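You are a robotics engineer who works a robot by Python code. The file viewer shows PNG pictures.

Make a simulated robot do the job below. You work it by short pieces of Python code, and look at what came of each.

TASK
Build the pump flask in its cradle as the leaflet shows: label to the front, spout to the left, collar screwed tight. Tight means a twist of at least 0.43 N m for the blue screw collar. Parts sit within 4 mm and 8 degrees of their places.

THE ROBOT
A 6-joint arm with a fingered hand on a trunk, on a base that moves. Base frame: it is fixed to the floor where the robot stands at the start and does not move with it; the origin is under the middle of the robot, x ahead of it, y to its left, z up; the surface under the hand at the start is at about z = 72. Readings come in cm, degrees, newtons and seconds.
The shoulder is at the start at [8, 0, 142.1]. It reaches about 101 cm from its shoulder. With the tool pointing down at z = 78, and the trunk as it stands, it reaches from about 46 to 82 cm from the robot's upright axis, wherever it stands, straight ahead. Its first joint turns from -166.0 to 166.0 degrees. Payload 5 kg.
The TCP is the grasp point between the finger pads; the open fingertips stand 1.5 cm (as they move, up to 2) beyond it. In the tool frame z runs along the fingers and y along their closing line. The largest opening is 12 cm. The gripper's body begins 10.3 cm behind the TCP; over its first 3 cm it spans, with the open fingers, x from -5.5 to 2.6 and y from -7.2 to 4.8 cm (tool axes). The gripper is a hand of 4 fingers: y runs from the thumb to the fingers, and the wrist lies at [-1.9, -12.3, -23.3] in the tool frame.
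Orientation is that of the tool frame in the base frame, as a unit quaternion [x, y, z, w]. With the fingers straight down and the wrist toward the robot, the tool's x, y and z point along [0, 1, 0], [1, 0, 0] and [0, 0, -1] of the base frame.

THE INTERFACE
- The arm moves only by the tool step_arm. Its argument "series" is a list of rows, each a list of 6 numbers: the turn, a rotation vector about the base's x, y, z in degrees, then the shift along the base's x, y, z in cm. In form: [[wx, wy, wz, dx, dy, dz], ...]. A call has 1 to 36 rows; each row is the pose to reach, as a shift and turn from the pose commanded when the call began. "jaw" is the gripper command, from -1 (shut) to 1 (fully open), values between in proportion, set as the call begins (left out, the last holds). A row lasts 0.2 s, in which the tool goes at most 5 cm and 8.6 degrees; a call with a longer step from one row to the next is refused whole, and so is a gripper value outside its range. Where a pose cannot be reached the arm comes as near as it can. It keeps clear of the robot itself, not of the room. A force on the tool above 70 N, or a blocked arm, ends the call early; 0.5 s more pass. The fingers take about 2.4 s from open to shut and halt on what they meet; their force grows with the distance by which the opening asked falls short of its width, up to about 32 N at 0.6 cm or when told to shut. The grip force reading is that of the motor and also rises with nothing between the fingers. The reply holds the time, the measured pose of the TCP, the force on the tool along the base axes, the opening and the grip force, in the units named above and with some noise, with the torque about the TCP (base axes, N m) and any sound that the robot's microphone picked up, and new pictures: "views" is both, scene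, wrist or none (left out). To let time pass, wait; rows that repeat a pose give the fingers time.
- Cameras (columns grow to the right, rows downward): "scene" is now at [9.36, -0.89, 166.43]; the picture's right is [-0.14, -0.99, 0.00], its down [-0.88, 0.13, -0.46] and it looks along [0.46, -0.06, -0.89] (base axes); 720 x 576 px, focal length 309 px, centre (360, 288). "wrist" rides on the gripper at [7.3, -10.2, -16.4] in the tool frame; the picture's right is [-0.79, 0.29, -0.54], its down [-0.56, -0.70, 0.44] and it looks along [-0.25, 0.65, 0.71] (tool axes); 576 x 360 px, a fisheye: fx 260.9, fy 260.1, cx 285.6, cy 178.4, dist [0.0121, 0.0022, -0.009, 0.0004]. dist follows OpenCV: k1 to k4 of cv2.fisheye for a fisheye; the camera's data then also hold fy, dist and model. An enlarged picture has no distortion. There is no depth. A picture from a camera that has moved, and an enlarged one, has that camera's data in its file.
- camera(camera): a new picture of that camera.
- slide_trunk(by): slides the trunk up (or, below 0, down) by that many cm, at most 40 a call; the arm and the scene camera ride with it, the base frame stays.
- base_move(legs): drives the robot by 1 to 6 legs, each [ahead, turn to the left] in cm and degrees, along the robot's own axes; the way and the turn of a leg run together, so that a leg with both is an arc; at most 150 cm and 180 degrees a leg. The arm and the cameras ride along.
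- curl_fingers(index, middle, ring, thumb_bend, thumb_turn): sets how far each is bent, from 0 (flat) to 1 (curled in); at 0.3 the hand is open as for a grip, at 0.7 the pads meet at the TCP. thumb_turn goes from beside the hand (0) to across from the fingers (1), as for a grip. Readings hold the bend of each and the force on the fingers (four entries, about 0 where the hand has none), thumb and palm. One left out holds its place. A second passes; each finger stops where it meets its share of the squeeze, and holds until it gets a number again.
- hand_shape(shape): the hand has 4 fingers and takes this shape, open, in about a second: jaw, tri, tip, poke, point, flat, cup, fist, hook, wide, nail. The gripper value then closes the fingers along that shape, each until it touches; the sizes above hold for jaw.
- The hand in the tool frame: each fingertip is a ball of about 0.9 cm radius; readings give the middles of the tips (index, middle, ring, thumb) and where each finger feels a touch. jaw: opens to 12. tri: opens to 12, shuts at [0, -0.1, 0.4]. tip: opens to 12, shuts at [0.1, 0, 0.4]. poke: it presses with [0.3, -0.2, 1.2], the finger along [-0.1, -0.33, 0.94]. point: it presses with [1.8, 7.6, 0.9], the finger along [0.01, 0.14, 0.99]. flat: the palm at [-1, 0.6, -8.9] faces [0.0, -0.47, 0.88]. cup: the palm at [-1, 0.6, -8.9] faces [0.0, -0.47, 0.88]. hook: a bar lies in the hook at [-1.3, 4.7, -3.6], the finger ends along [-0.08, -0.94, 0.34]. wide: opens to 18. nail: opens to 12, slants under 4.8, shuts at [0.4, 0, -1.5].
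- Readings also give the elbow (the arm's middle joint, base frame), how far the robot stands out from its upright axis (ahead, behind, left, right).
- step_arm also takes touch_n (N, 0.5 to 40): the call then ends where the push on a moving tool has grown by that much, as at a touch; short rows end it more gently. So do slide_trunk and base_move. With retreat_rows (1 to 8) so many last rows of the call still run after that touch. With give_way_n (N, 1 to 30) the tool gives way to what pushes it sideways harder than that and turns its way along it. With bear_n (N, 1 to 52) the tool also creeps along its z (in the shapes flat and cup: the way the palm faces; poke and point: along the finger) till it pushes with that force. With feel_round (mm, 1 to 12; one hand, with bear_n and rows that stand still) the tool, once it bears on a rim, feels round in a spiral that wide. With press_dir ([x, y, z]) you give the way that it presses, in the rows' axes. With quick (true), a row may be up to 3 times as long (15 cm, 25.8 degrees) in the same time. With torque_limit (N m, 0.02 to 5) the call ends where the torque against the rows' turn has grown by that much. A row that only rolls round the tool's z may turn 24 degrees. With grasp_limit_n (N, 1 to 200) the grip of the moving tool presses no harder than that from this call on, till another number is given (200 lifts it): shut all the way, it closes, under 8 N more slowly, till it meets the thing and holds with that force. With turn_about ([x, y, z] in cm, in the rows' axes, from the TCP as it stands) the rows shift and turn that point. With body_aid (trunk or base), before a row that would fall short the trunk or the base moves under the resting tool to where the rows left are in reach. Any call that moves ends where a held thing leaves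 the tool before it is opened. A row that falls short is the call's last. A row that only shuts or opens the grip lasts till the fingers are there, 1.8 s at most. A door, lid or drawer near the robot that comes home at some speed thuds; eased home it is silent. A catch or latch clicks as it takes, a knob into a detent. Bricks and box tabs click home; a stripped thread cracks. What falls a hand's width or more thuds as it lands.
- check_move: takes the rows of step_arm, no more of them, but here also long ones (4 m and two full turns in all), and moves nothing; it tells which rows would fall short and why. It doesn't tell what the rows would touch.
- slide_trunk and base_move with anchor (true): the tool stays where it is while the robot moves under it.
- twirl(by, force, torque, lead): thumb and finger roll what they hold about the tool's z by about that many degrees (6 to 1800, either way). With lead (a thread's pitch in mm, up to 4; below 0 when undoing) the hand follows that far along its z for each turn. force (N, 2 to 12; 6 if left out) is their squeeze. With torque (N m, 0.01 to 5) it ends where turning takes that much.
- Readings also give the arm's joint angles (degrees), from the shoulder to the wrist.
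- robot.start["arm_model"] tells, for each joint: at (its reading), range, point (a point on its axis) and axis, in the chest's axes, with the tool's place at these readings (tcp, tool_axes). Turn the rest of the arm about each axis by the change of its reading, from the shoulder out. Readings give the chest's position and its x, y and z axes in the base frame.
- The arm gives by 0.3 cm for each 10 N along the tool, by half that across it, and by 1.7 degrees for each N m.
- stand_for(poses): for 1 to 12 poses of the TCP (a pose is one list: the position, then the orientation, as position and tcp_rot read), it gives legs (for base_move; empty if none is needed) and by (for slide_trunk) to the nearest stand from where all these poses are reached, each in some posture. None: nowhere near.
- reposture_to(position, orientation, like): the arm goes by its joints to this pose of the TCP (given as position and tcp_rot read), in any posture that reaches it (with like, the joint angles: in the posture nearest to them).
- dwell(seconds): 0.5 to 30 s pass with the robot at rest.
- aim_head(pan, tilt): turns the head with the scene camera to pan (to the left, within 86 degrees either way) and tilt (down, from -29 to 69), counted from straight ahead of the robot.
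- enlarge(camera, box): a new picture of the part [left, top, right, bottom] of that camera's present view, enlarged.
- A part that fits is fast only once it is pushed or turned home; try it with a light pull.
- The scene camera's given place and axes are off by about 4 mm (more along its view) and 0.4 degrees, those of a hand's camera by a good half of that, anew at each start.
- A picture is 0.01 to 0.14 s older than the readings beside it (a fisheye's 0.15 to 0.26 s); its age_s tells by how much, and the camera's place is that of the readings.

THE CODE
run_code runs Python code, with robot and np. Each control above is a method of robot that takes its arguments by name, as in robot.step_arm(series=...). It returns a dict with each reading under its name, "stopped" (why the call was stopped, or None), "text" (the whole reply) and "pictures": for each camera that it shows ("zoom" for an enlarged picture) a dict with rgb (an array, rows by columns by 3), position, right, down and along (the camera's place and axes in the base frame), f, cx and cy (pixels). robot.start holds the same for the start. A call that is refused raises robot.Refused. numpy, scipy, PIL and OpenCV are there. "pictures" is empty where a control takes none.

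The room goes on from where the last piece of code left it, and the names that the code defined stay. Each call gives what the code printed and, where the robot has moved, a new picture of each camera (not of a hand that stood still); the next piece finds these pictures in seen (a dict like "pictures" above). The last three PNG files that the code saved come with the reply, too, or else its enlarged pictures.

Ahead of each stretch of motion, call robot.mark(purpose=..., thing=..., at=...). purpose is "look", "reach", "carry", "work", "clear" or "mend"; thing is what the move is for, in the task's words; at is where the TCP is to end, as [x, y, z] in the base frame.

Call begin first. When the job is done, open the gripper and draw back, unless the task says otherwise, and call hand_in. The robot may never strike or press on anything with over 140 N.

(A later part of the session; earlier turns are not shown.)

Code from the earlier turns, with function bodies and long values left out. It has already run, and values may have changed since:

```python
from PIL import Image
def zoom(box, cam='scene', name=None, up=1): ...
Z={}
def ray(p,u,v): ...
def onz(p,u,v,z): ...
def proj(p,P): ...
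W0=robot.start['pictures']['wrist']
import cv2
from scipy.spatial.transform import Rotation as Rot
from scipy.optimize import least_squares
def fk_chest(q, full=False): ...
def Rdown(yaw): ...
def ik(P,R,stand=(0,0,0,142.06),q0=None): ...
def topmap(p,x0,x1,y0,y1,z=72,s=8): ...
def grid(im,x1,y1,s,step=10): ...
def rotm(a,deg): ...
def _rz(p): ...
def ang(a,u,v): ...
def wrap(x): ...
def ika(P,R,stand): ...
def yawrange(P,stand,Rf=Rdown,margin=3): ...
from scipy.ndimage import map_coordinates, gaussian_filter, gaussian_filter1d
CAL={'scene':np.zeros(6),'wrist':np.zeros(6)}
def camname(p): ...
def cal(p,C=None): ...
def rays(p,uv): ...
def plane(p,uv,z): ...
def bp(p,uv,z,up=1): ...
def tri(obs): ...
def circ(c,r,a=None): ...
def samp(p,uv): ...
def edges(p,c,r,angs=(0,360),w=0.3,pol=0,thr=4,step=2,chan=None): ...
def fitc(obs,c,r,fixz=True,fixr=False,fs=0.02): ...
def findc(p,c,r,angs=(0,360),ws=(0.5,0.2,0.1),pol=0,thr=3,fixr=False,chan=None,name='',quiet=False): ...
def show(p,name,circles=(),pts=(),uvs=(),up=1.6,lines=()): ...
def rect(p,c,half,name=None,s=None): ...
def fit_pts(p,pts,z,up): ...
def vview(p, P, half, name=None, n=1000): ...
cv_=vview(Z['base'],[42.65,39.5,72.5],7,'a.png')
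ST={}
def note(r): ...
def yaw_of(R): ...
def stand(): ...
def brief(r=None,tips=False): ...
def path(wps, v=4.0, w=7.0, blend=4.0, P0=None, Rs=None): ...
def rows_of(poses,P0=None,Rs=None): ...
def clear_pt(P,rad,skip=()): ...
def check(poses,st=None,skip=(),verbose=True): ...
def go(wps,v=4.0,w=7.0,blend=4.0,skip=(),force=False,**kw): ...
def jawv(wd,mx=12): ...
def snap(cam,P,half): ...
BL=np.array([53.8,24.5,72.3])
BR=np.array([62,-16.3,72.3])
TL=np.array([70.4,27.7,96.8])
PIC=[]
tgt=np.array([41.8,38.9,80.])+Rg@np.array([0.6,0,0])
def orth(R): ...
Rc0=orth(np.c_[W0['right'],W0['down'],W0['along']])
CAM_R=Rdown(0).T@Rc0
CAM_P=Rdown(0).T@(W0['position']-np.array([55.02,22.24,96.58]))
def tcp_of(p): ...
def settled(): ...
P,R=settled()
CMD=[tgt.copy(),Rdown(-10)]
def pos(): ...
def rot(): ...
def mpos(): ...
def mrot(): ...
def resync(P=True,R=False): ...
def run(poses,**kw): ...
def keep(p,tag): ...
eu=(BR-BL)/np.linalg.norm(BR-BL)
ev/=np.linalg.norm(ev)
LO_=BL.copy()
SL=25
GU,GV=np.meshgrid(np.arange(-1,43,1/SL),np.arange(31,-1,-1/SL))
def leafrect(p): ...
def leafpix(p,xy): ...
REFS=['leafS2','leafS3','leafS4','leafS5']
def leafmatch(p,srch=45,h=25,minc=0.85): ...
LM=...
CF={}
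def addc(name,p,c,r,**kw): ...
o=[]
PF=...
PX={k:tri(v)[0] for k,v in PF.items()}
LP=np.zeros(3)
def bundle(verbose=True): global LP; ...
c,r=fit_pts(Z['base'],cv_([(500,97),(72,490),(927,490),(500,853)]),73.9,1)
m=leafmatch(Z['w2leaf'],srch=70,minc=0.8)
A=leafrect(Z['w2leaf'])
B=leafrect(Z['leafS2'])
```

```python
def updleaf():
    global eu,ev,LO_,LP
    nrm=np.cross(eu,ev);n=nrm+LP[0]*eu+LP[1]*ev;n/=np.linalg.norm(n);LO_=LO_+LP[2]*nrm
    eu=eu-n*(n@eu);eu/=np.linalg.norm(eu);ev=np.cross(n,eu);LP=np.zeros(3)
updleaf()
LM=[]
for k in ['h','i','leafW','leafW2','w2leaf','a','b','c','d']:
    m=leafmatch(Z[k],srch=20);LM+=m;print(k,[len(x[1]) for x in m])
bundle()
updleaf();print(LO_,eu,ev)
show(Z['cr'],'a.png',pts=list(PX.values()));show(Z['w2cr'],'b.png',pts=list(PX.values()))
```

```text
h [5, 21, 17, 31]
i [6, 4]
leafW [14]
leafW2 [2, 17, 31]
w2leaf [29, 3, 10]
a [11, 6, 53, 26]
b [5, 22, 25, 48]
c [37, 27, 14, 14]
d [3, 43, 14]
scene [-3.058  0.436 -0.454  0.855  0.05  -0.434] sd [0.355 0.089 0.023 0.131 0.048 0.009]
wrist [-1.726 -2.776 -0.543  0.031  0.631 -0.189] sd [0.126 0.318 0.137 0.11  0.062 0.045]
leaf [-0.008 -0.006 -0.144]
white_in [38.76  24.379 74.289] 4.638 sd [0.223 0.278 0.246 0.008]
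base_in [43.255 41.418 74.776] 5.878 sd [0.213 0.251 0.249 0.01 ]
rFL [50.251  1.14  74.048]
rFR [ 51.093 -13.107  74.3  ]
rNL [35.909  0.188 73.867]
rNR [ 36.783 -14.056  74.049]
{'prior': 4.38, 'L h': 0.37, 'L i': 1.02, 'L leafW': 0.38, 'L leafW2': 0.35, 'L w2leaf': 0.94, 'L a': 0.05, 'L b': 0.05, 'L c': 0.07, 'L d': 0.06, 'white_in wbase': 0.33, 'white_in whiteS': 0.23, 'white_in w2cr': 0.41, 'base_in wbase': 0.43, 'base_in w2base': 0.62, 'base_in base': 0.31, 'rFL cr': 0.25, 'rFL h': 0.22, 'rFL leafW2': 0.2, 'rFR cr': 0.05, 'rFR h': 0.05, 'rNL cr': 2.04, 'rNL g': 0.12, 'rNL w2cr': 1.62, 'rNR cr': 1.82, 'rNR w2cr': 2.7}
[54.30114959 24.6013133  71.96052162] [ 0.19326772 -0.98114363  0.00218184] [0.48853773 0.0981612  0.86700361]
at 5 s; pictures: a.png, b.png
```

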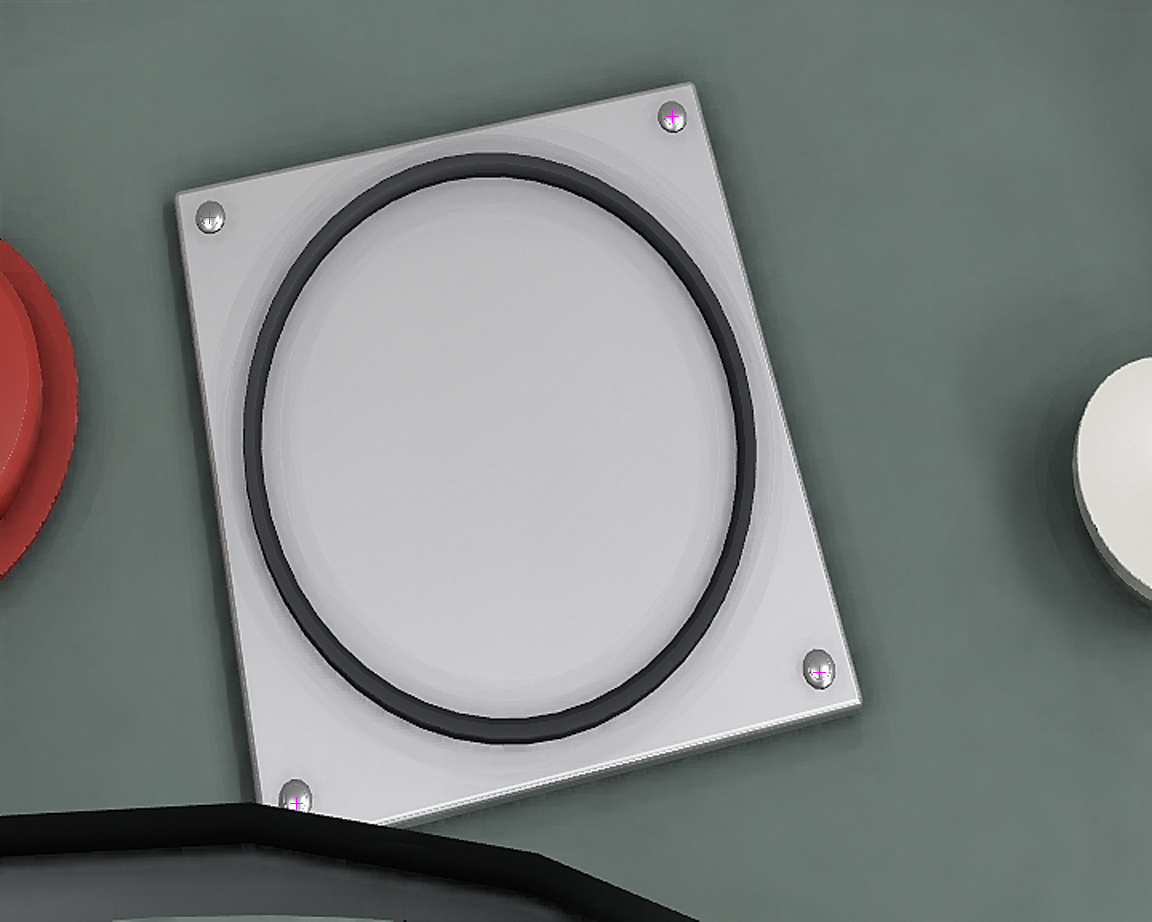

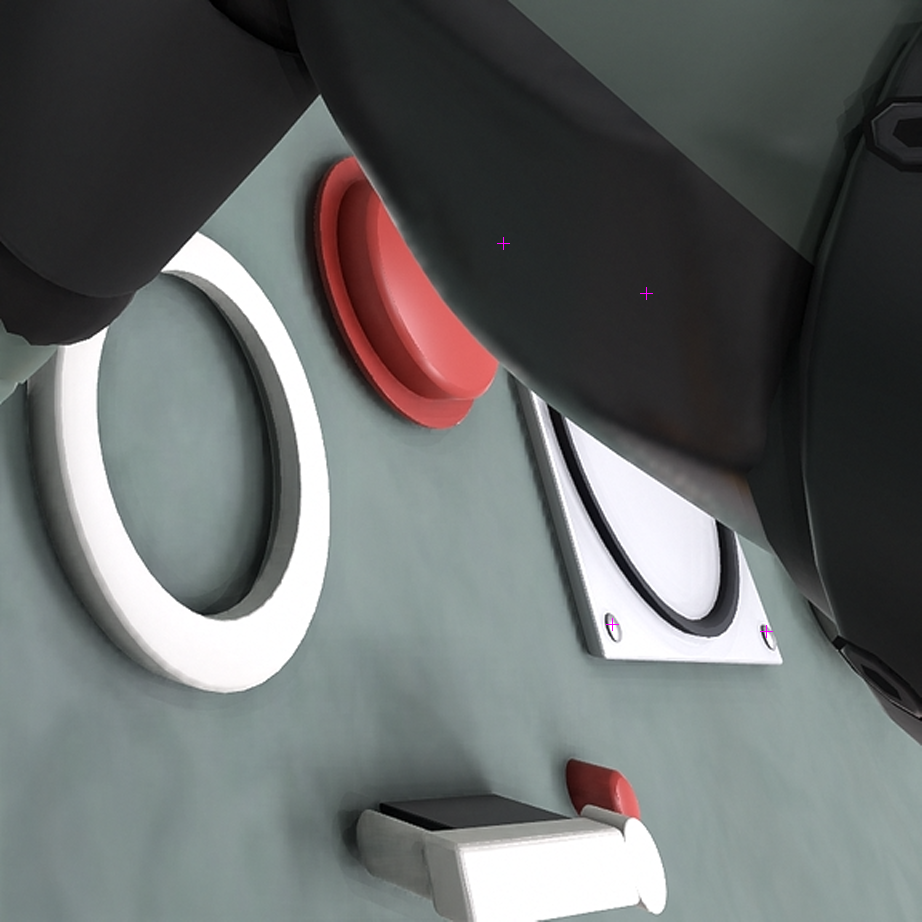

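```python
CAL['scene']=np.zeros(6);CAL['wrist']=np.zeros(6)
p=zoom([180,190,315,330],cam='wrist');p['cam']='wrist'
print(p['position'],Z['w2base']['position'],p['along'],Z['w2base']['along'],p['age_s'])
findc(p,(41.66,38.9,73.9),5.86,pol=1,ws=(0.15,0.08));findc(Z['w2base'],(41.66,38.9,73.9),5.86,pol=1,ws=(0.15,0.08))
PO={}
def pkey(p): return (camname(p),)+tuple(np.round(p['position']/0.5).astype(int).tolist())+tuple(np.round(p['along']*20).astype(int).tolist())
def cal(p,C=None,O=None):
    c=(CAL if C is None else C)[camname(p)]
    R=orth(np.c_[p['right'],p['down'],p['along']])
    R2=R@Rot.from_rotvec(np.radians(c[3:])).as_matrix();P=p['position']+R@c[:3]
    o=(PO if O is None else O).get(pkey(p))
    if o is not None: P=P+o[:3];R2=Rot.from_rotvec(np.radians(o[3:])).as_matrix()@R2
    q=dict(p);q['position']=P;q['right'],q['down'],q['along']=R2.T;q['cam']=camname(p)
    return q
def bundle(verbose=True,sp=0.08,sr=0.1,extra=None):
    global LP
    cn=list(CF);pn=list(PF);nrm=np.cross(eu,ev)
    allp=[x[2] for x in LM]+[p for n in cn for p,_ in CF[n]['obs']]+[p for n in pn for p,_ in PF[n]]
    keys=sorted(set(pkey(p) for p in allp if camname(p)=='wrist'))
    x0=np.r_[CAL['scene'],CAL['wrist'],LP,np.ravel([np.r_[CF[n]['c'],CF[n]['r']] for n in cn]),np.ravel([PX[n] for n in pn]),np.ravel([PO.get(k,np.zeros(6)) for k in keys])]
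    nk=6*len(keys)
    def f(x,parts=False):
        C={'scene':x[:6],'wrist':x[6:12]};cache={};xo=x[-nk:].reshape(-1,6);O=dict(zip(keys,xo))
        def cc(p):
            if id(p) not in cache: cache[id(p)]=cal(p,C,O)
            return cache[id(p)]
        out=[('prior',np.r_[x[:3]/[0.25,0.25,0.4],x[3:6]/0.3,x[6:9]/0.18,x[9:12]/0.18]),('pose',(xo/np.r_[[sp]*3,[sr]*3]).ravel())]
        n=nrm+x[12]*eu+x[13]*ev;o=LO_+x[14]*nrm
        for pa,ua,pb,ub in LM:
            A=cc(pa);B=cc(pb);d=rays(A,ua);X=A['position']+d*(((o-A['position'])@n)/(d@n))[:,None]
            e=X-B['position'];e/=np.linalg.norm(e,axis=1)[:,None]
            out.append(('L '+pb['tag'],(e-rays(B,ub)).ravel()/(0.0006 if B['cam']=='wrist' else 0.0003)*min(1,np.sqrt(5/len(ua)))))
        i=15
        for nme in cn:
            c=x[i:i+3];r=x[i+3];i+=4
            for p,uv in CF[nme]['obs']:
                out.append((nme+' '+p['tag'],(np.linalg.norm((plane(cc(p),uv,c[2])-c)[:,:2],axis=1)-r)/0.02*np.sqrt(8/len(uv))))
        zs=[]
        for nme in pn:
            X=x[i:i+3];i+=3
            if nme[0]=='r': zs.append(X[2])
            for p,uv in PF[nme]:
                B=cc(p);e=X-B['position'];D=np.linalg.norm(e);out.append((nme+' '+p['tag'],(e/D-rays(B,uv)[0])*D/0.04))
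        out.append(('level',(np.array(zs)-np.mean(zs))/0.03))
        return out if parts else np.concatenate([b for a,b in out])
    s=least_squares(f,x0)
    x=s.x;CAL['scene']=x[:6];CAL['wrist']=x[6:12];LP=x[12:15];i=15
    for n in cn: CF[n]['c']=x[i:i+3];CF[n]['r']=x[i+3];i+=4
    for n in pn: PX[n]=x[i:i+3];i+=3
    PO.clear();PO.update(dict(zip(keys,x[-nk:].reshape(-1,6))))
    sd=np.sqrt(np.diag(np.linalg.inv(s.jac.T@s.jac)))
    if verbose:
        print('cost',round(s.cost,1));print('scene',x[:6].round(3),'sd',sd[:6].round(3));print('wrist',x[6:12].round(3),'sd',sd[6:12].round(3));print('leaf',LP.round(3))
        for k,v in PO.items(): print('  pose',k[1:4],v.round(3))
        i=15
        for n in cn: print(n,CF[n]['c'].round(3),round(CF[n]['r'],3),'sd',sd[i:i+4].round(3));i+=4
        for n in pn: print(n,PX[n].round(3))
        agg={}
        for a,b in f(x,True): agg.setdefault(a,[]).append(b)
        print({a:round(float(np.sqrt(np.mean(np.concatenate(b)**2))),2) for a,b in agg.items()})
bundle(sp=0.15,sr=0.2)
```

```text
[33.36 48.65 96.18] [33.36 48.65 96.18] [ 0.599  -0.3624 -0.714 ] [ 0.599  -0.3624 -0.714 ] 0.26
 c [41.664 38.904 73.9  ] r 5.862 n 137 / 139 rms 0.008
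 c [41.664 38.904 73.9  ] r 5.862 n 137 / 139 rms 0.008
cost 13.9
scene [-0.012  0.397 -0.344  0.134  0.043 -0.441] sd [0.176 0.08  0.028 0.094 0.047 0.009]
wrist [ 0.041 -0.068  0.07   0.04  -0.117 -0.115] sd [0.159 0.145 0.155 0.126 0.122 0.114]
leaf [0.012 0.002 0.879]
  pose (67, 97, 192) [ 0.038 -0.005  0.093 -0.05   0.04   0.293]
  pose (90, 59, 226) [ 0.035 -0.01  -0.091  0.08   0.046 -0.1  ]
white_in [37.455 21.676 73.268] 4.654 sd [0.178 0.165 0.253 0.012]
base_in [41.918 38.835 73.774] 5.916 sd [0.18  0.168 0.252 0.016]
rFL [49.121 -1.714 72.585]
rFR [ 50.039 -16.147  72.594]
rNL [34.722 -2.674 72.596]
rNR [ 35.67  -17.106  72.595]
{'prior': 0.76, 'pose': 0.55, 'L h': 0.08, 'L i': 0.16, 'L leafW': 0.12, 'L leafW2': 0.07, 'L w2leaf': 0.06, 'L a': 0.02, 'L b': 0.02, 'L c': 0.02, 'L d': 0.02, 'white_in wbase': 0.1, 'white_in whiteS': 0.1, 'white_in w2cr': 0.08, 'base_in wbase': 0.09, 'base_in w2base': 0.1, 'base_in base': 0.09, 'rFL cr': 0.27, 'rFL h': 0.33, 'rFL leafW2': 0.1, 'rFR cr': 0.08, 'rFR h': 0.08, 'rNL cr': 0.73, 'rNL g': 0.7, 'rNL w2cr': 0.27, 'rNR cr': 0.09, 'rNR w2cr': 0.1, 'level': 0.14}
at 5 s; pictures: 038_zoom.png
```

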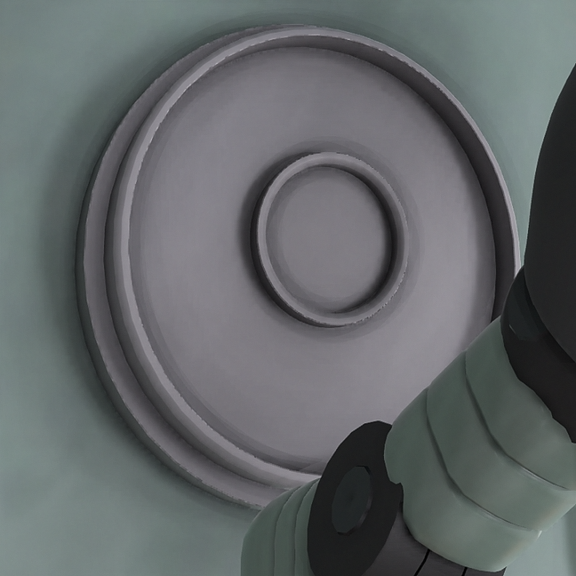

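```python
updleaf()
robot.mark(purpose='reach',thing='base disc',at=[42.0,39.47,73.8])
r=go([([42.0,39.47,73.8],-10)],v=2.0,jaw=jawv(14.8,18))
def grip(jaw=-1,lim=15,n=2,**kw):
    r=run([(pos(),rot())]*n,jaw=jaw,grasp_limit_n=lim,**kw);brief(r,True);return r
r=grip(lim=14)
print(settled()[0])
p=keep(zoom([170,150,360,340],cam='wrist',name='a.png',up=1.7),'w3')
```

```text
n 6 joint margin (np.float64(30.7), 0, [-61.0, 10.0, 0.0, 86.0, -35.0, -84.0, 71.0]) arm clear (np.float64(8.3), 5, 'palm', 'table') open-finger clear (np.float64(8.0), 1, 'shell')
t6.3 p[42.05, 39.47, 73.88] yaw-10.1 zax[0.2 0.1] F[-0.4, -0.4, 0.2] T[0.01, 0.01, -0.04] w14.69 gf0.1 ff[0.0, 0.0, 0.0, 0.0, 0.1, 0.0] stop=None
   > joints allow a turn about the tool's z of: [70.0, -170.0]
t8.0 p[42.08, 39.53, 73.95] yaw-10.1 zax[0.3 0.1] F[0.8, 0.5, 2.7] T[-0.02, -0.14, 0.02] w12.05 gf4.7 ff[3.5, 1.3, 0.3, 0.0, 4.9, 0.0] stop=None
   tips [[0.87, 6.58, 0.47], [-1.37, 6.87, 0.51], [-3.49, 6.14, 0.05], [-0.06, -7.34, 0.05]] bend [0.32, 0.3, 0.36, 0.35, 0.97]
   > mean force: [0.12, -0.19, 0.66]
   > touch: [[0.76, 6.11, 1.04], [-1.41, 6.33, 1.07], [-3.36, 5.35, 0.09], [-0.03, -6.49, 0.12]]
   > joints allow a turn about the tool's z of: [70.0, -170.0]
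[41.97790465 39.39416533 73.91813465]
at 8 s; pictures: scene, wrist, a.png
```

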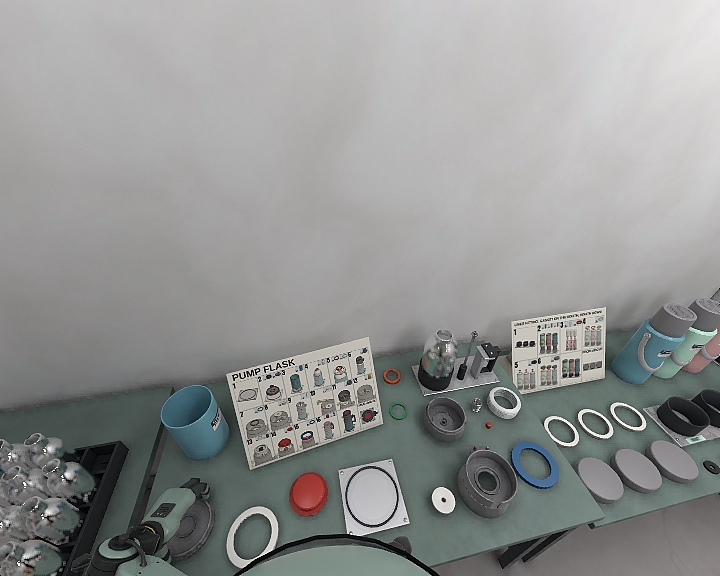

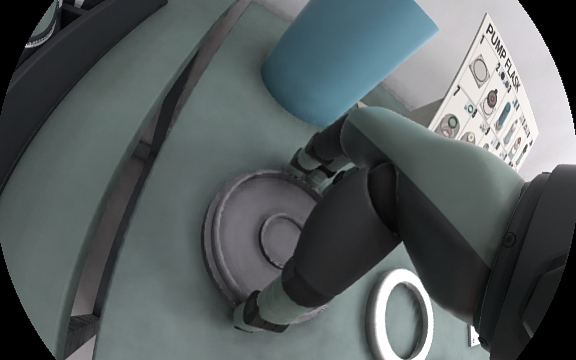

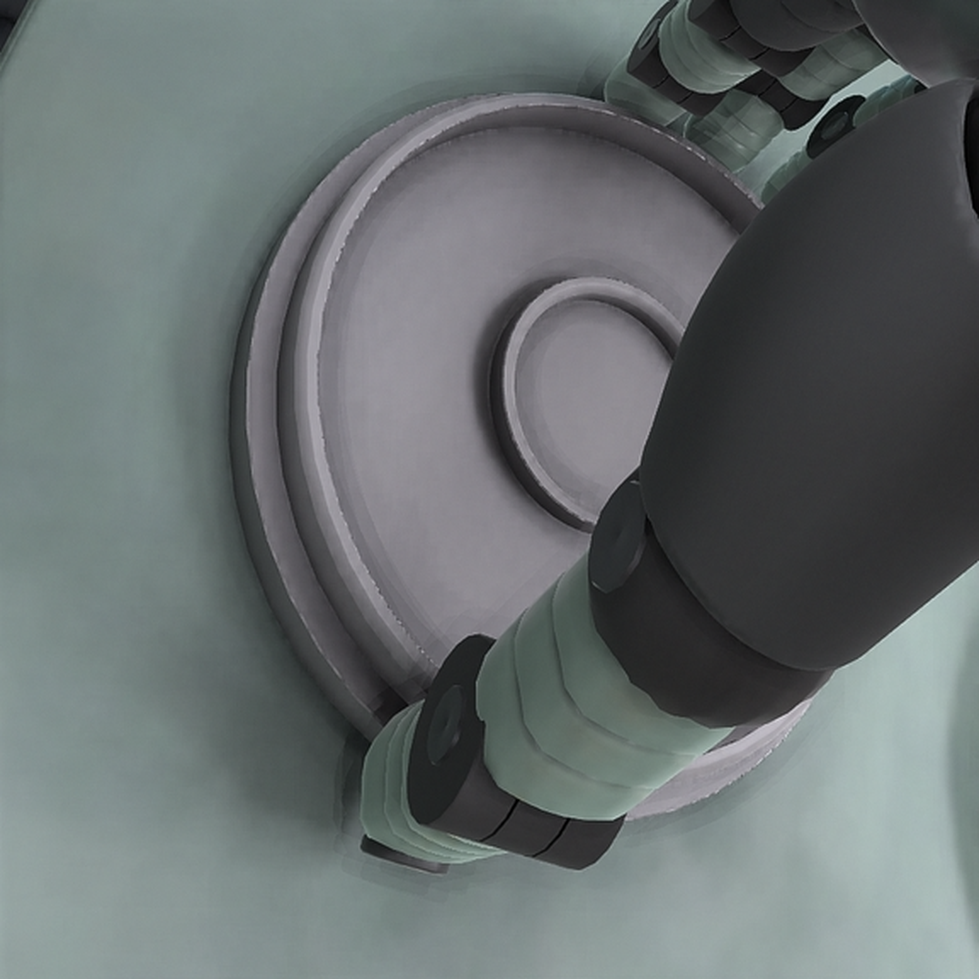

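```python
c0,r0,uv=findc(Z['w3'],(41.8,38.85,73.8),5.92,pol=1,ws=(0.3,0.15,0.08),angs=(0,170))
robot.mark(purpose='carry',thing='base disc',at=[42.4,-9.4,74.4])
r=go([(pos()+[0,0,3],None)],v=1.0);brief(r,True)
p=keep(zoom([170,150,360,340],cam='wrist',name='a.png',up=1.7),'w4')
```

```text
c [42.081 38.675 73.8  ] r 5.922 n 75 / 75 rms 0.011
n 5 joint margin (np.float64(34.3), 4, [-61.0, 10.0, 0.0, 82.0, -35.0, -81.0, 74.0]) arm clear (np.float64(8.7), 0, 'palm', 'table') open-finger clear (999,)
t9.5 p[42.28, 39.64, 76.62] yaw-10.1 zax[0.1 0.1] F[0.6, -0.2, -0.1] T[0.0, -0.02, 0.0] w10.45 gf13.6 ff[0.1, 0.1, 0.0, 0.0, 0.1, 0.0] stop=None
   > joints allow a turn about the tool's z of: [90.0, -190.0]
t9.5 p[42.28, 39.64, 76.62] yaw-10.1 zax[0.1 0.1] F[0.6, -0.2, -0.1] T[0.0, -0.02, 0.0] w10.45 gf13.6 ff[0.1, 0.1, 0.0, 0.0, 0.1, 0.0] stop=None
   tips [[0.73, 5.17, 0.61], [-1.55, 6.0, 0.51], [-3.45, 5.74, -0.03], [-0.02, -5.6, 0.57]] bend [0.41, 0.36, 0.39, 0.32, 0.98]
   > joints allow a turn about the tool's z of: [90.0, -190.0]
at 9 s; pictures: scene, wrist, a.png
```

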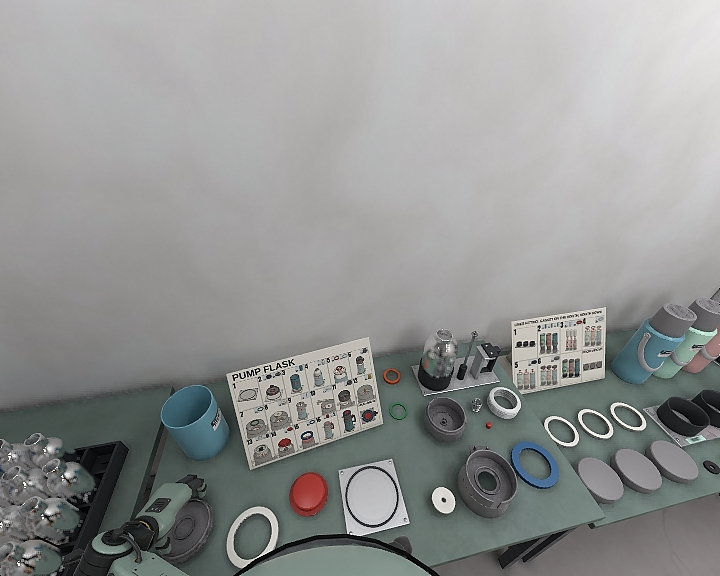

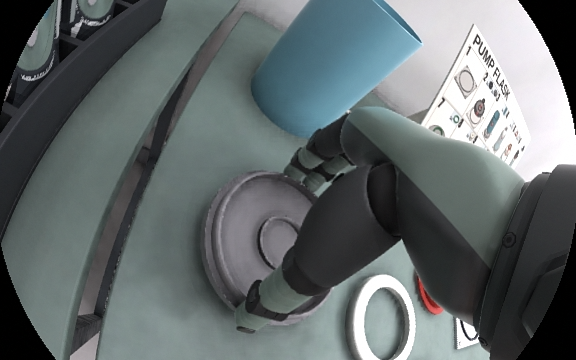

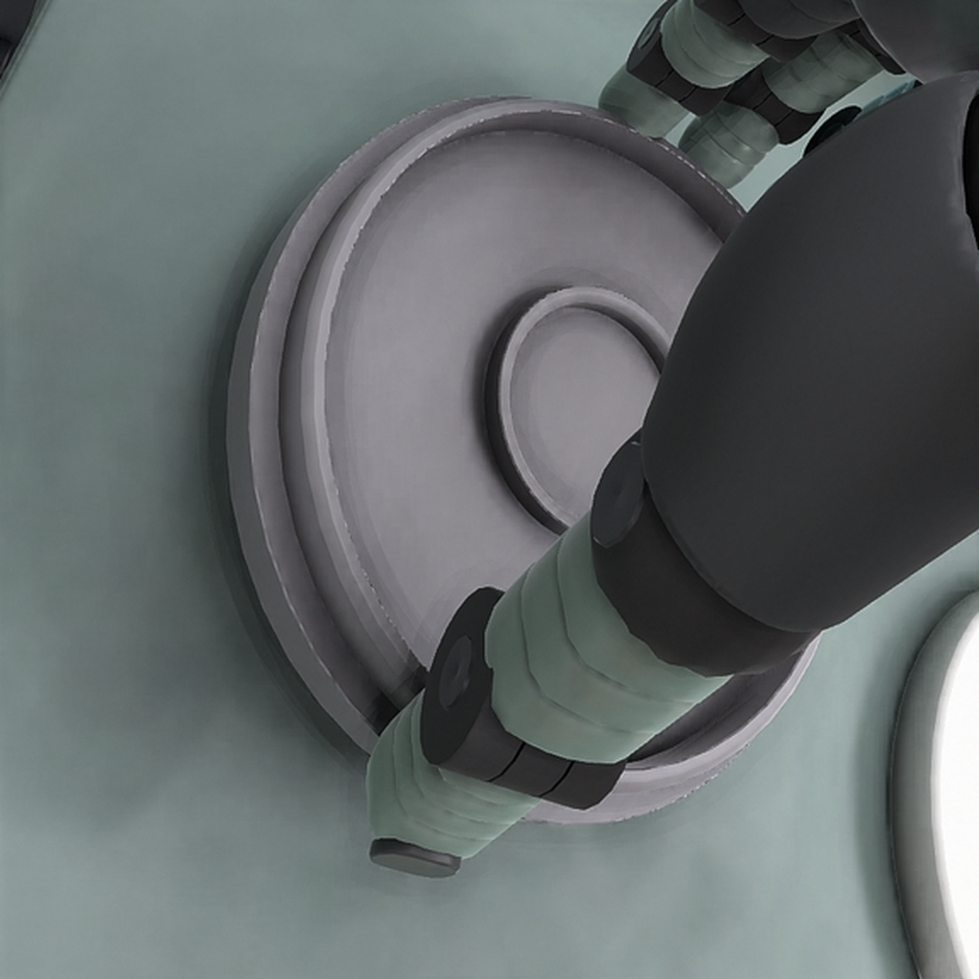

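```python
c0,r0,uv=findc(Z['w4'],(42.0,38.7,73.8),5.92,pol=1,ws=(0.4,0.15,0.08),angs=(0,170))
P,R=settled();print(P,yaw_of(R),np.degrees(R[:2,2]),'cmd',pos(),'tool',R.T@(c0-P))
p=keep(zoom([130,478,250,574]),'s4');findc(p,(42.0,38.7,73.8),5.92,pol=1,ws=(0.3,0.15,0.08),angs=(-150,0))
show(Z['w4'],'a.png',[(c0,r0)]);show(p,'b.png',[(c0,r0)])
```

```text
c [42.347 37.224 73.8  ] r 7.296 n 23 / 40 rms 0.022
[41.94681777 39.46992489 76.78486509] -10.076785032969202 [0.11085561 0.07308115] cmd [42.   39.47 76.8 ] tool [-2.14607574  0.78189691  2.98276647]
 c [41.897 38.448 73.8  ] r 5.833 n 20 / 28 rms 0.022
at 12 s; pictures: a.png, b.png
```

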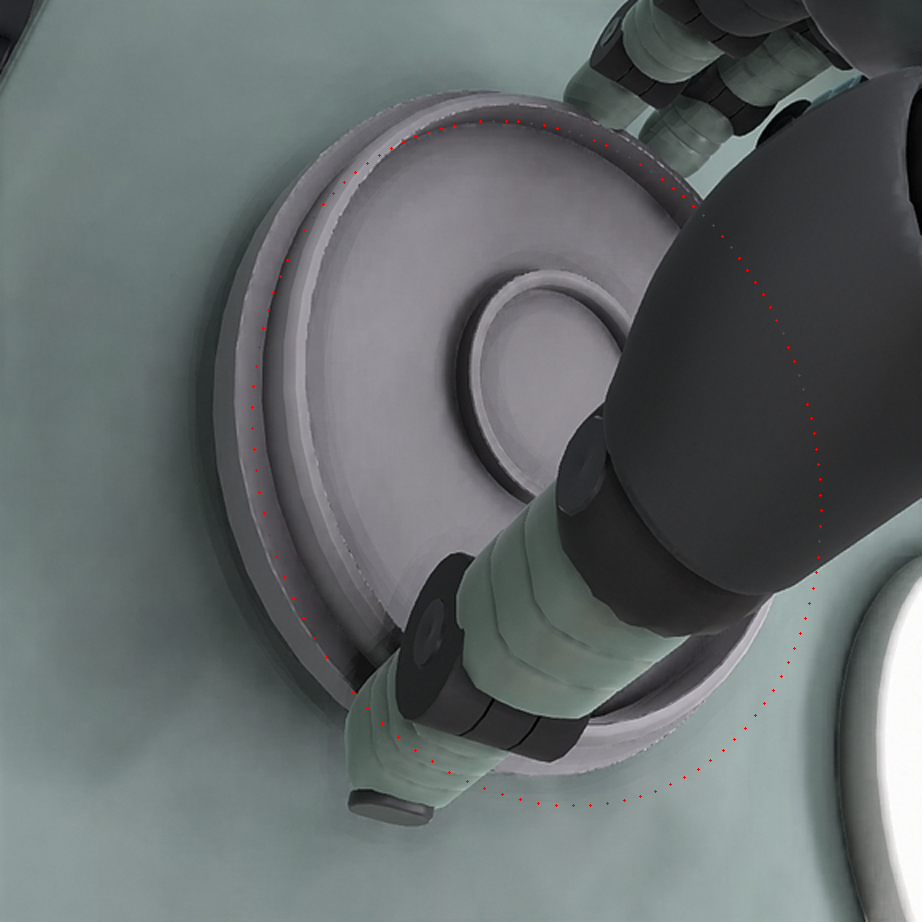

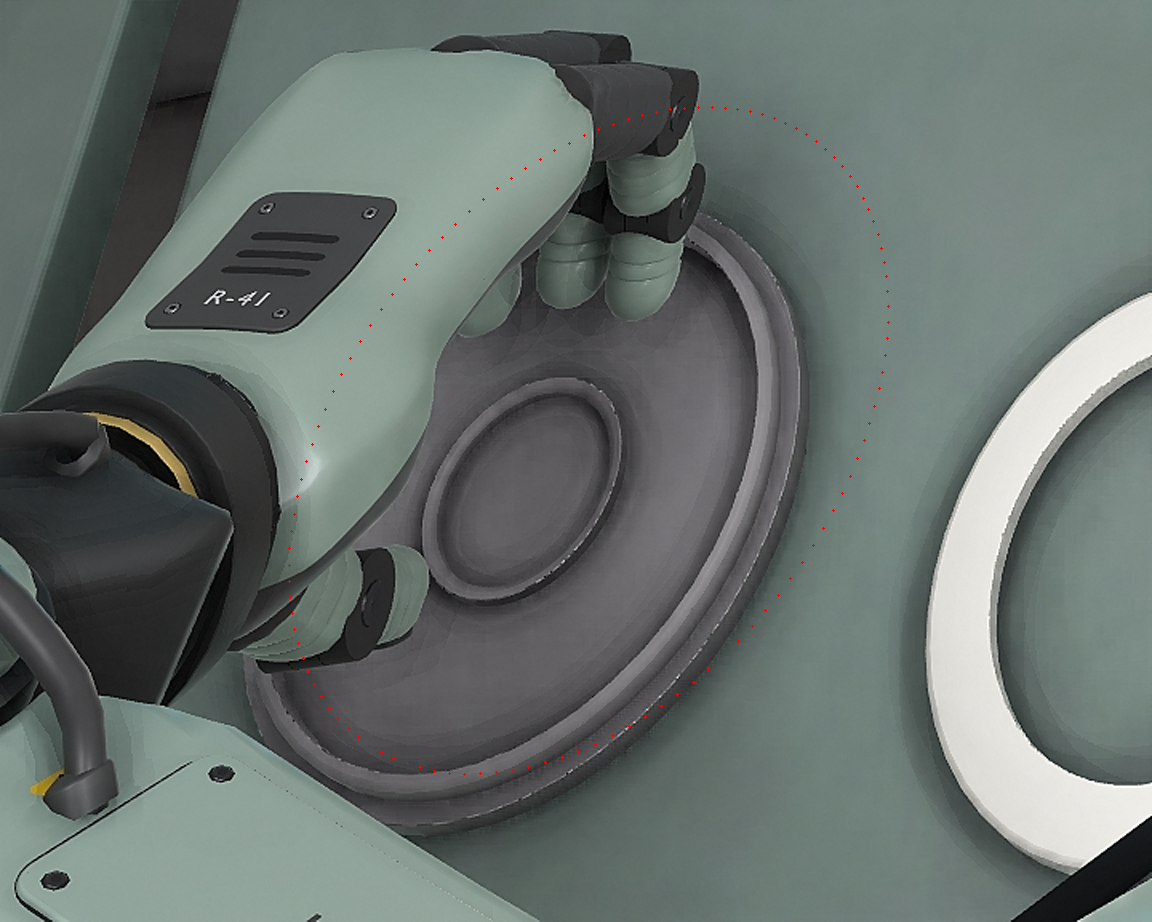

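```python
c,r=fit_pts(Z['s4'],[(757,400),(690,250),(640,670),(430,775),(285,680),(730,545)],73.8,1.6)
cs,rs,uv=findc(Z['s4'],c,5.92,pol=1,ws=(0.15,0.08),angs=(-190,-40),fixr=True)
p=keep(zoom([170,150,360,340],cam='wrist'),'w5')
c0,r0,uv=findc(p,cs,5.92,pol=1,ws=(0.25,0.15,0.08),angs=(0,170),fixr=True)
show(p,'a.png',[(c0,r0),(cs,rs)])
```

```text
c [41.144 38.923 73.8  ] r 5.92 n 41 / 42 rms 0.01
 c [41.305 38.809 73.8  ] r 5.92 n 81 / 82 rms 0.014
at 13 s; pictures: a.png
```

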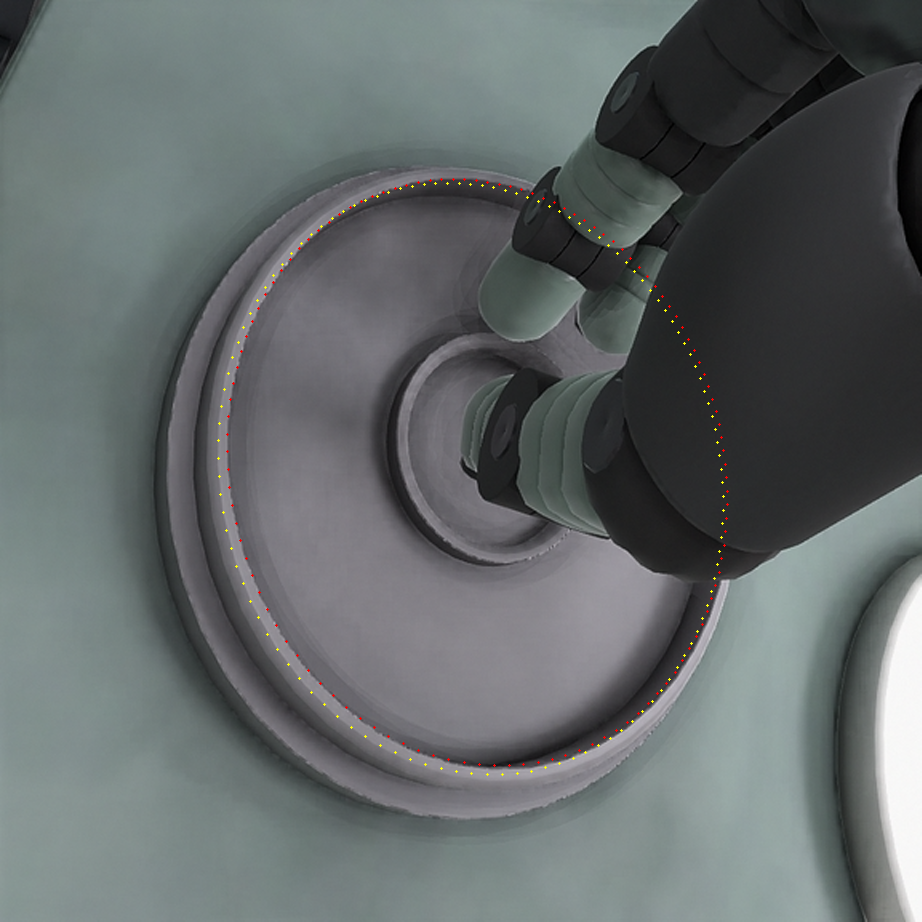

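```python
def showtips(p,tips,name,up=1.7):
    P,R=tcp_of(p);pc=cal(p,O={});im=cv2.resize(p['rgb'],None,fx=up,fy=up,interpolation=cv2.INTER_CUBIC)
    for t in tips:
        X=P+R@np.array(t);a=X-pc['position'];a/=np.linalg.norm(a);e1=np.cross(a,[0,0,1.]);e1/=np.linalg.norm(e1);e2=np.cross(a,e1)
        for u in proj(pc,[X]+[X+0.9*(np.cos(s)*e1+np.sin(s)*e2) for s in np.linspace(0,6.28,50)])*up: cv2.circle(im,(int(u[0]),int(u[1])),1,(255,0,0),-1)
    Image.fromarray(im).save(name)
showtips(Z['i'],robot.start['fingertips'],'a.png');showtips(Z['wthumb'],robot.start['fingertips'],'b.png',1.4)
showtips(Z['w3'],[[0.87,6.58,0.47],[-1.37,6.87,0.51],[-3.49,6.14,0.05],[-0.06,-7.34,0.05]],'c.png')
```

```text
at 13 s; pictures: a.png, b.png, c.png
```

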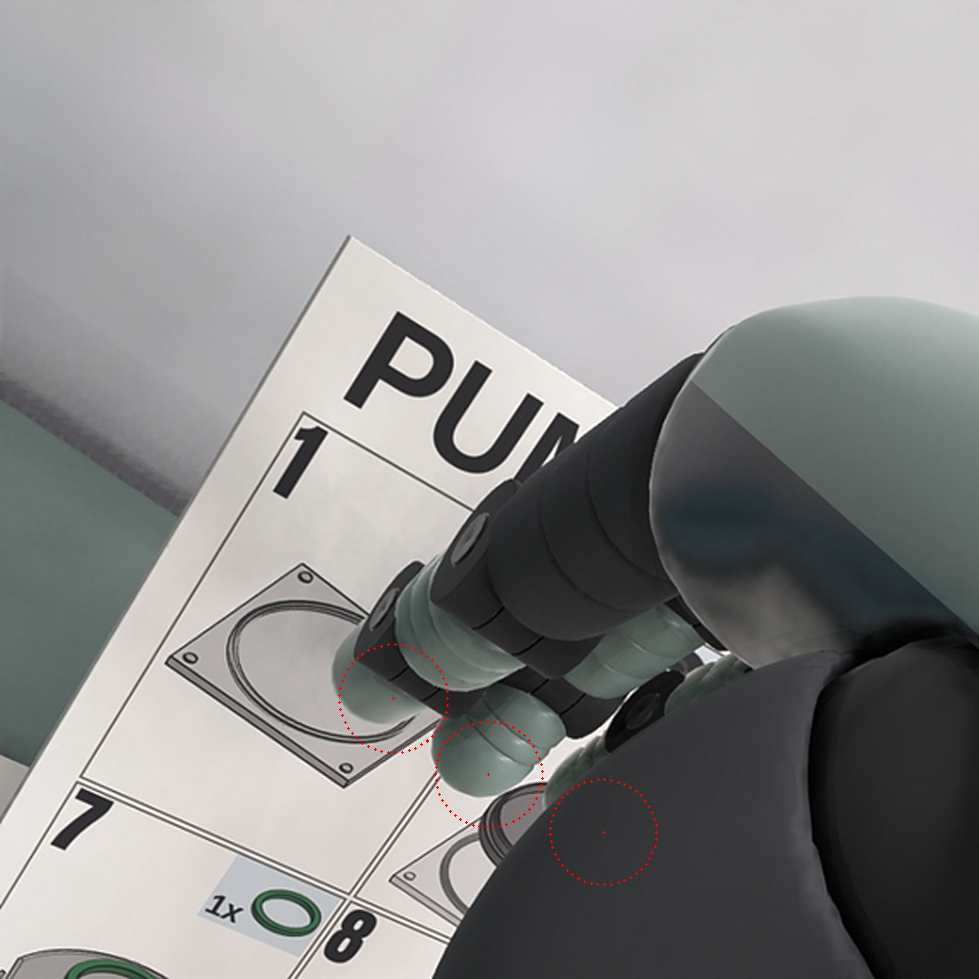

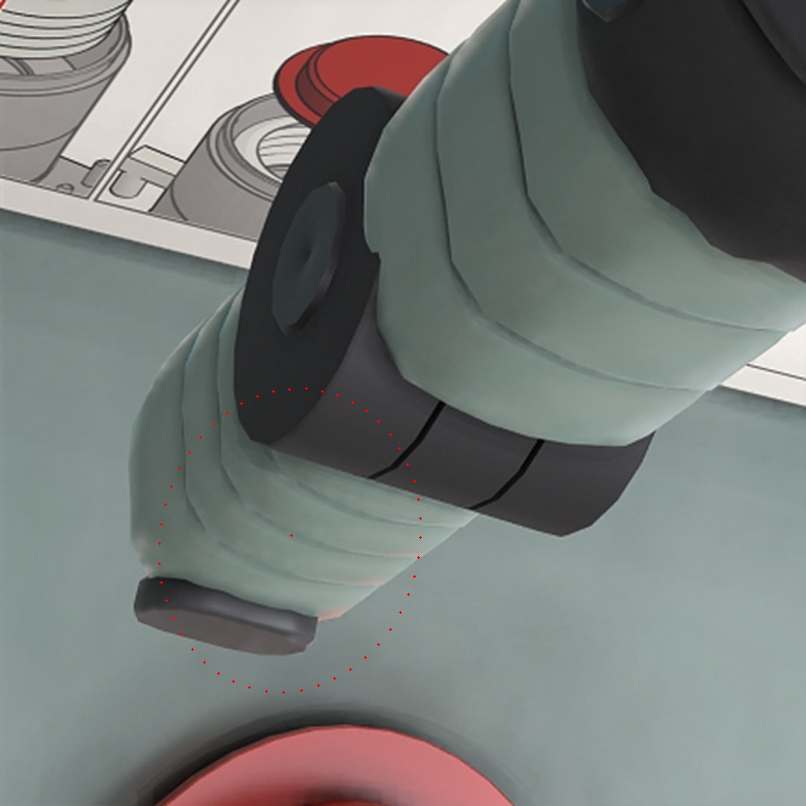

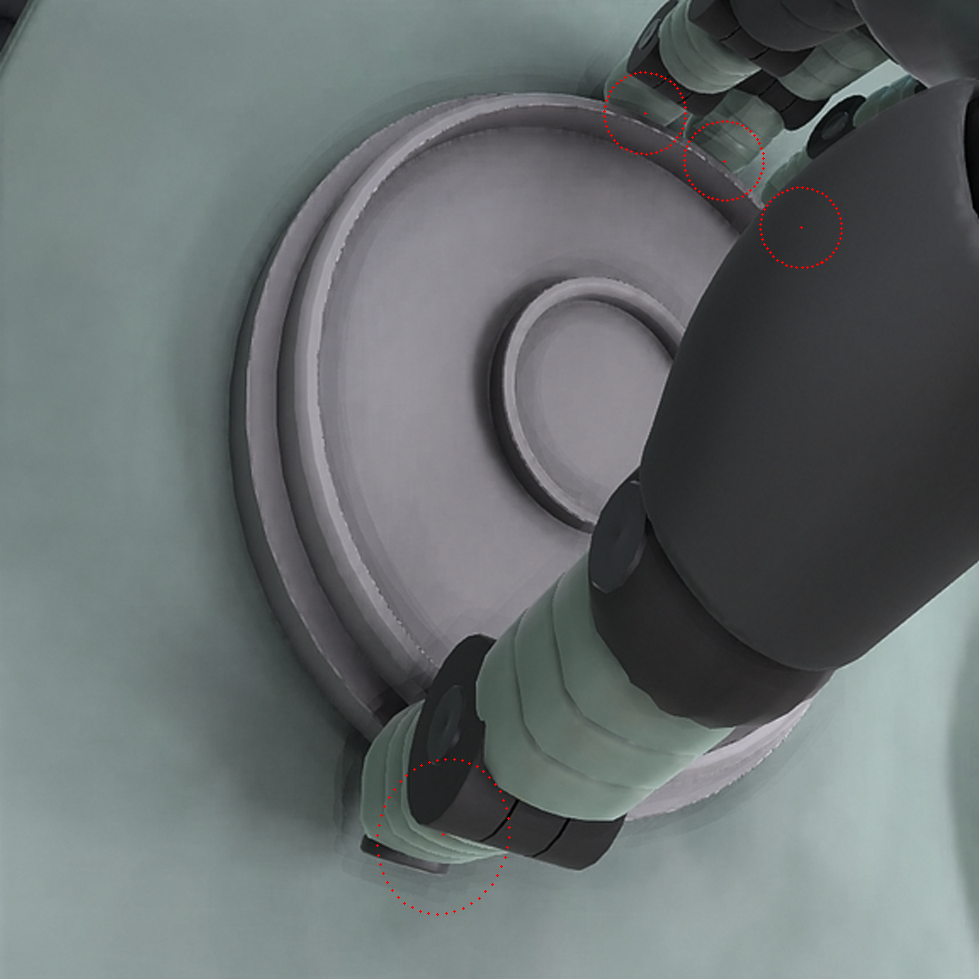

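```python
import inspect
TIPOBS=[(Z['i'],np.array([384,672])/1.7,np.array([0.78,6.85,0.39])),(Z['i'],np.array([486,745])/1.7,np.array([-1.38,6.81,0.48]))]
WPRIOR=np.r_[CAM_R.T@(np.array([7.3,-10.2,-16.4])-CAM_P),0,0,0];print(WPRIOR)
ZFIX={'base_in':(73.9,0.1)}
def bundle(verbose=True,sp=0.08,sr=0.15):
    global LP
    cn=list(CF);pn=list(PF);nrm=np.cross(eu,ev)
    allp=[x[2] for x in LM]+[p for n in cn for p,_ in CF[n]['obs']]+[p for n in pn for p,_ in PF[n]]
    keys=sorted(set(pkey(p) for p in allp if camname(p)=='wrist'))
    x0=np.r_[CAL['scene'],CAL['wrist'],LP,np.ravel([np.r_[CF[n]['c'],CF[n]['r']] for n in cn]),np.ravel([PX[n] for n in pn]),np.ravel([PO.get(k,np.zeros(6)) for k in keys])]
    nk=6*len(keys)
    def f(x,parts=False):
        C={'scene':x[:6],'wrist':x[6:12]};cache={};xo=x[-nk:].reshape(-1,6);O=dict(zip(keys,xo))
        def cc(p):
            if id(p) not in cache: cache[id(p)]=cal(p,C,O)
            return cache[id(p)]
        out=[('prior',np.r_[x[:3]/[0.25,0.25,0.4],x[3:6]/0.3,(x[6:12]-WPRIOR)/0.18]),('pose',(xo/np.r_[[sp]*3,[sr]*3]).ravel())]
        for p,uv,t in TIPOBS:
            P,R=tcp_of(p);B=cal(p,C,{});e=P+R@t-B['position'];D=np.linalg.norm(e);out.append(('tip',(e/D-rays(B,uv)[0])*D/0.12))
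        n=nrm+x[12]*eu+x[13]*ev;o=LO_+x[14]*nrm
        for pa,ua,pb,ub in LM:
            A=cc(pa);B=cc(pb);d=rays(A,ua);X=A['position']+d*(((o-A['position'])@n)/(d@n))[:,None]
            e=X-B['position'];e/=np.linalg.norm(e,axis=1)[:,None]
            out.append(('L '+pb['tag'],(e-rays(B,ub)).ravel()/(0.0006 if B['cam']=='wrist' else 0.0003)*min(1,np.sqrt(5/len(ua)))))
        i=15
        for nme in cn:
            c=x[i:i+3];r=x[i+3];i+=4
            if nme in ZFIX: out.append(('zfix',np.array([(c[2]-ZFIX[nme][0])/ZFIX[nme][1]])))
            for p,uv in CF[nme]['obs']:
                out.append((nme+' '+p['tag'],(np.linalg.norm((plane(cc(p),uv,c[2])-c)[:,:2],axis=1)-r)/0.02*np.sqrt(8/len(uv))))
        zs=[]
        for nme in pn:
            X=x[i:i+3];i+=3
            if nme[0]=='r': zs.append(X[2])
            for p,uv in PF[nme]:
                B=cc(p);e=X-B['position'];D=np.linalg.norm(e);out.append((nme+' '+p['tag'],(e/D-rays(B,uv)[0])*D/0.04))
        out.append(('level',(np.array(zs)-np.mean(zs))/0.03))
        return out if parts else np.concatenate([b for a,b in out])
    s=least_squares(f,x0)
    x=s.x;CAL['scene']=x[:6];CAL['wrist']=x[6:12];LP=x[12:15];i=15
    for n in cn: CF[n]['c']=x[i:i+3];CF[n]['r']=x[i+3];i+=4
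    for n in pn: PX[n]=x[i:i+3];i+=3
    PO.clear();PO.update(dict(zip(keys,x[-nk:].reshape(-1,6))))
    sd=np.sqrt(np.diag(np.linalg.inv(s.jac.T@s.jac)))
    if verbose:
        print('cost',round(s.cost,1));print('scene',x[:6].round(3),'sd',sd[:6].round(3));print('wrist',x[6:12].round(3),'sd',sd[6:12].round(3),'cam in tool',(CAM_P+CAM_R@x[6:9]).round(2))
        for k,v in PO.items(): print('  pose',k[1:4],v.round(3))
        i=15
        for n in cn: print(n,CF[n]['c'].round(3),round(CF[n]['r'],3),'sd',sd[i:i+4].round(3));i+=4
        for n in pn: print(n,PX[n].round(3))
        agg={}
        for a,b in f(x,True): agg.setdefault(a,[]).append(b)
        print({a:v for a,b in agg.items() if (v:=round(float(np.sqrt(np.mean(np.concatenate(b)**2))),2))>0.6})
    updleaf()
bundle()
zz=CF['base_in']['c'][2]
cs,_,_=findc(Z['s4'],(40.9,38.8,zz),5.91,pol=1,ws=(0.25,0.15,0.08),angs=(-190,-40),fixr=True)
c3,_,_=findc(Z['w3'],(41.7,38.7,zz),5.91,pol=1,ws=(0.25,0.15,0.08),angs=(0,170),fixr=True);P,R=tcp_of(Z['w3']);print('in tool at grip',R.T@(c3-P))
c0,r0,uv=findc(Z['w5'],cs,5.91,pol=1,ws=(0.25,0.15,0.08),angs=(0,170),fixr=True)
```

```text
[ 0.06766454  0.24340152 -0.19767956  0.          0.          0.        ]
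cost 20.0
scene [ 0.141  0.455 -0.368 -0.014  0.056 -0.44 ] sd [0.123 0.075 0.02  0.067 0.046 0.009]
wrist [ 0.153  0.289 -0.082 -0.036 -0.147 -0.127] sd [0.078 0.077 0.099 0.105 0.102 0.096] cam in tool [  7.18 -10.13 -16.34]
  pose (67, 97, 192) [ 0.061 -0.036  0.117 -0.072 -0.001  0.279]
  pose (90, 59, 226) [ 0.     0.041 -0.09   0.099  0.017 -0.115]
white_in [37.081 21.505 73.36 ] 4.644 sd [0.115 0.104 0.09  0.007]
base_in [41.542 38.627 73.863] 5.903 sd [0.116 0.1   0.087 0.008]
rFL [48.706 -1.839 72.681]
rFR [ 49.615 -16.238  72.689]
rNL [34.343 -2.795 72.694]
rNR [ 35.285 -17.201  72.693]
{'prior': 0.85, 'pose': 0.88, 'rNL cr': 0.83, 'rNL g': 0.77}
 c [40.82  38.749 73.863] r 5.91 n 75 / 75 rms 0.007
 c [41.662 38.505 73.863] r 5.91 n 75 / 76 rms 0.012
in tool at grip [-0.93095097 -0.15641062  0.05144983]
 c [40.893 38.636 73.863] r 5.91 n 81 / 82 rms 0.011
at 13 s; pictures: none, as the robot has not moved
```

```python
def Rtilt(yaw,ax=0,ay=0):
    # ax>0 raises the finger (+y) side; ay>0 raises the +x side
    R=Rdown(yaw);return rotm(-R[:,0],ax)@rotm(R[:,1],ay)@R
Rg=Rtilt(-10,0.7);print(Rg[2])
T=np.array([41.06,39.33,72.97])
robot.mark(purpose='mend',thing='base disc',at=T.tolist())
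r=run([(np.array([41.06,39.33,76.8]),Rg)]*8,jaw=jawv(14.9,18));brief(r,True)
if r['gripper_width']<14.5: r=run([(pos(),rot())]*3);brief(r,True)
r=go([(T,Rg)],v=1.3)
r=grip(lim=12,n=4)
```

```text
[ 1.33022250e-19  1.22170008e-02 -9.99925370e-01]
t14.9 p[41.25, 39.46, 76.62] yaw-10.0 zax[0.6 0. ] F[0.1, -0.4, -0.3] T[0.02, 0.0, -0.05] w12.98 gf0.1 ff[0.1, 0.0, 0.1, 0.1, 0.0, 0.1] stop=None
   tips [[0.78, 7.41, 0.09], [-1.35, 7.39, 0.17], [-3.51, 7.47, -0.2], [-0.02, -7.58, 0.03]] bend [0.29, 0.28, 0.27, 0.38, 1.0]
   > mean force: [0.1, 0.02, -0.08]
   > joints allow a turn about the tool's z of: [90.0, -200.0]
t15.7 p[41.25, 39.45, 76.61] yaw-10.0 zax[0.6 0. ] F[-0.2, -0.1, 0.6] T[0.01, 0.01, -0.01] w14.83 gf0.1 ff[0.0, 0.0, 0.0, 0.0, 0.1, 0.0] stop=None
   tips [[0.81, 8.27, -0.44], [-1.34, 8.35, -0.4], [-3.5, 8.46, -0.79], [-0.09, -8.44, -0.62]] bend [0.24, 0.24, 0.22, 0.0, 1.0]
   > mean force: [0.09, 0.03, -0.02]
   > joints allow a turn about the tool's z of: [90.0, -200.0]
n 5 joint margin (np.float64(34.4), 0, [-63.0, 9.0, 0.0, 82.0, -36.0, -81.0, 75.0]) arm clear (np.float64(7.5), 4, 'palm', 'table') open-finger clear (999,)
t17.0 p[41.2, 39.54, 72.87] yaw-10.0 zax[0.6 0. ] F[0.0, 0.0, -0.3] T[0.02, -0.03, 0.01] w14.83 gf0.1 ff[0.0, 0.1, 0.0, 0.0, 0.1, 0.0] stop=None
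   > joints allow a turn about the tool's z of: [70.0, -170.0]
t19.0 p[41.22, 39.57, 73.19] yaw-10.0 zax[0.6 0. ] F[0.8, -0.5, 5.3] T[-0.01, 0.11, -0.01] w12.59 gf11.7 ff[6.7, 6.2, 2.2, 0.1, 14.7, 0.0] stop=None
   tips [[0.8, 7.14, 0.23], [-1.55, 7.26, 0.28], [-3.6, 6.88, 0.07], [0.0, -7.26, -0.01]] bend [0.3, 0.28, 0.31, 0.36, 0.97]
   > mean force: [0.5, -0.05, 2.84]
   > touch: [[0.75, 6.53, 0.34], [-1.23, 6.81, 0.5], [-3.28, 6.18, 0.34], [-0.1, -6.63, 0.26]]
   > joints allow a turn about the tool's z of: [70.0, -170.0]
at 19 s; pictures: scene, wrist
```

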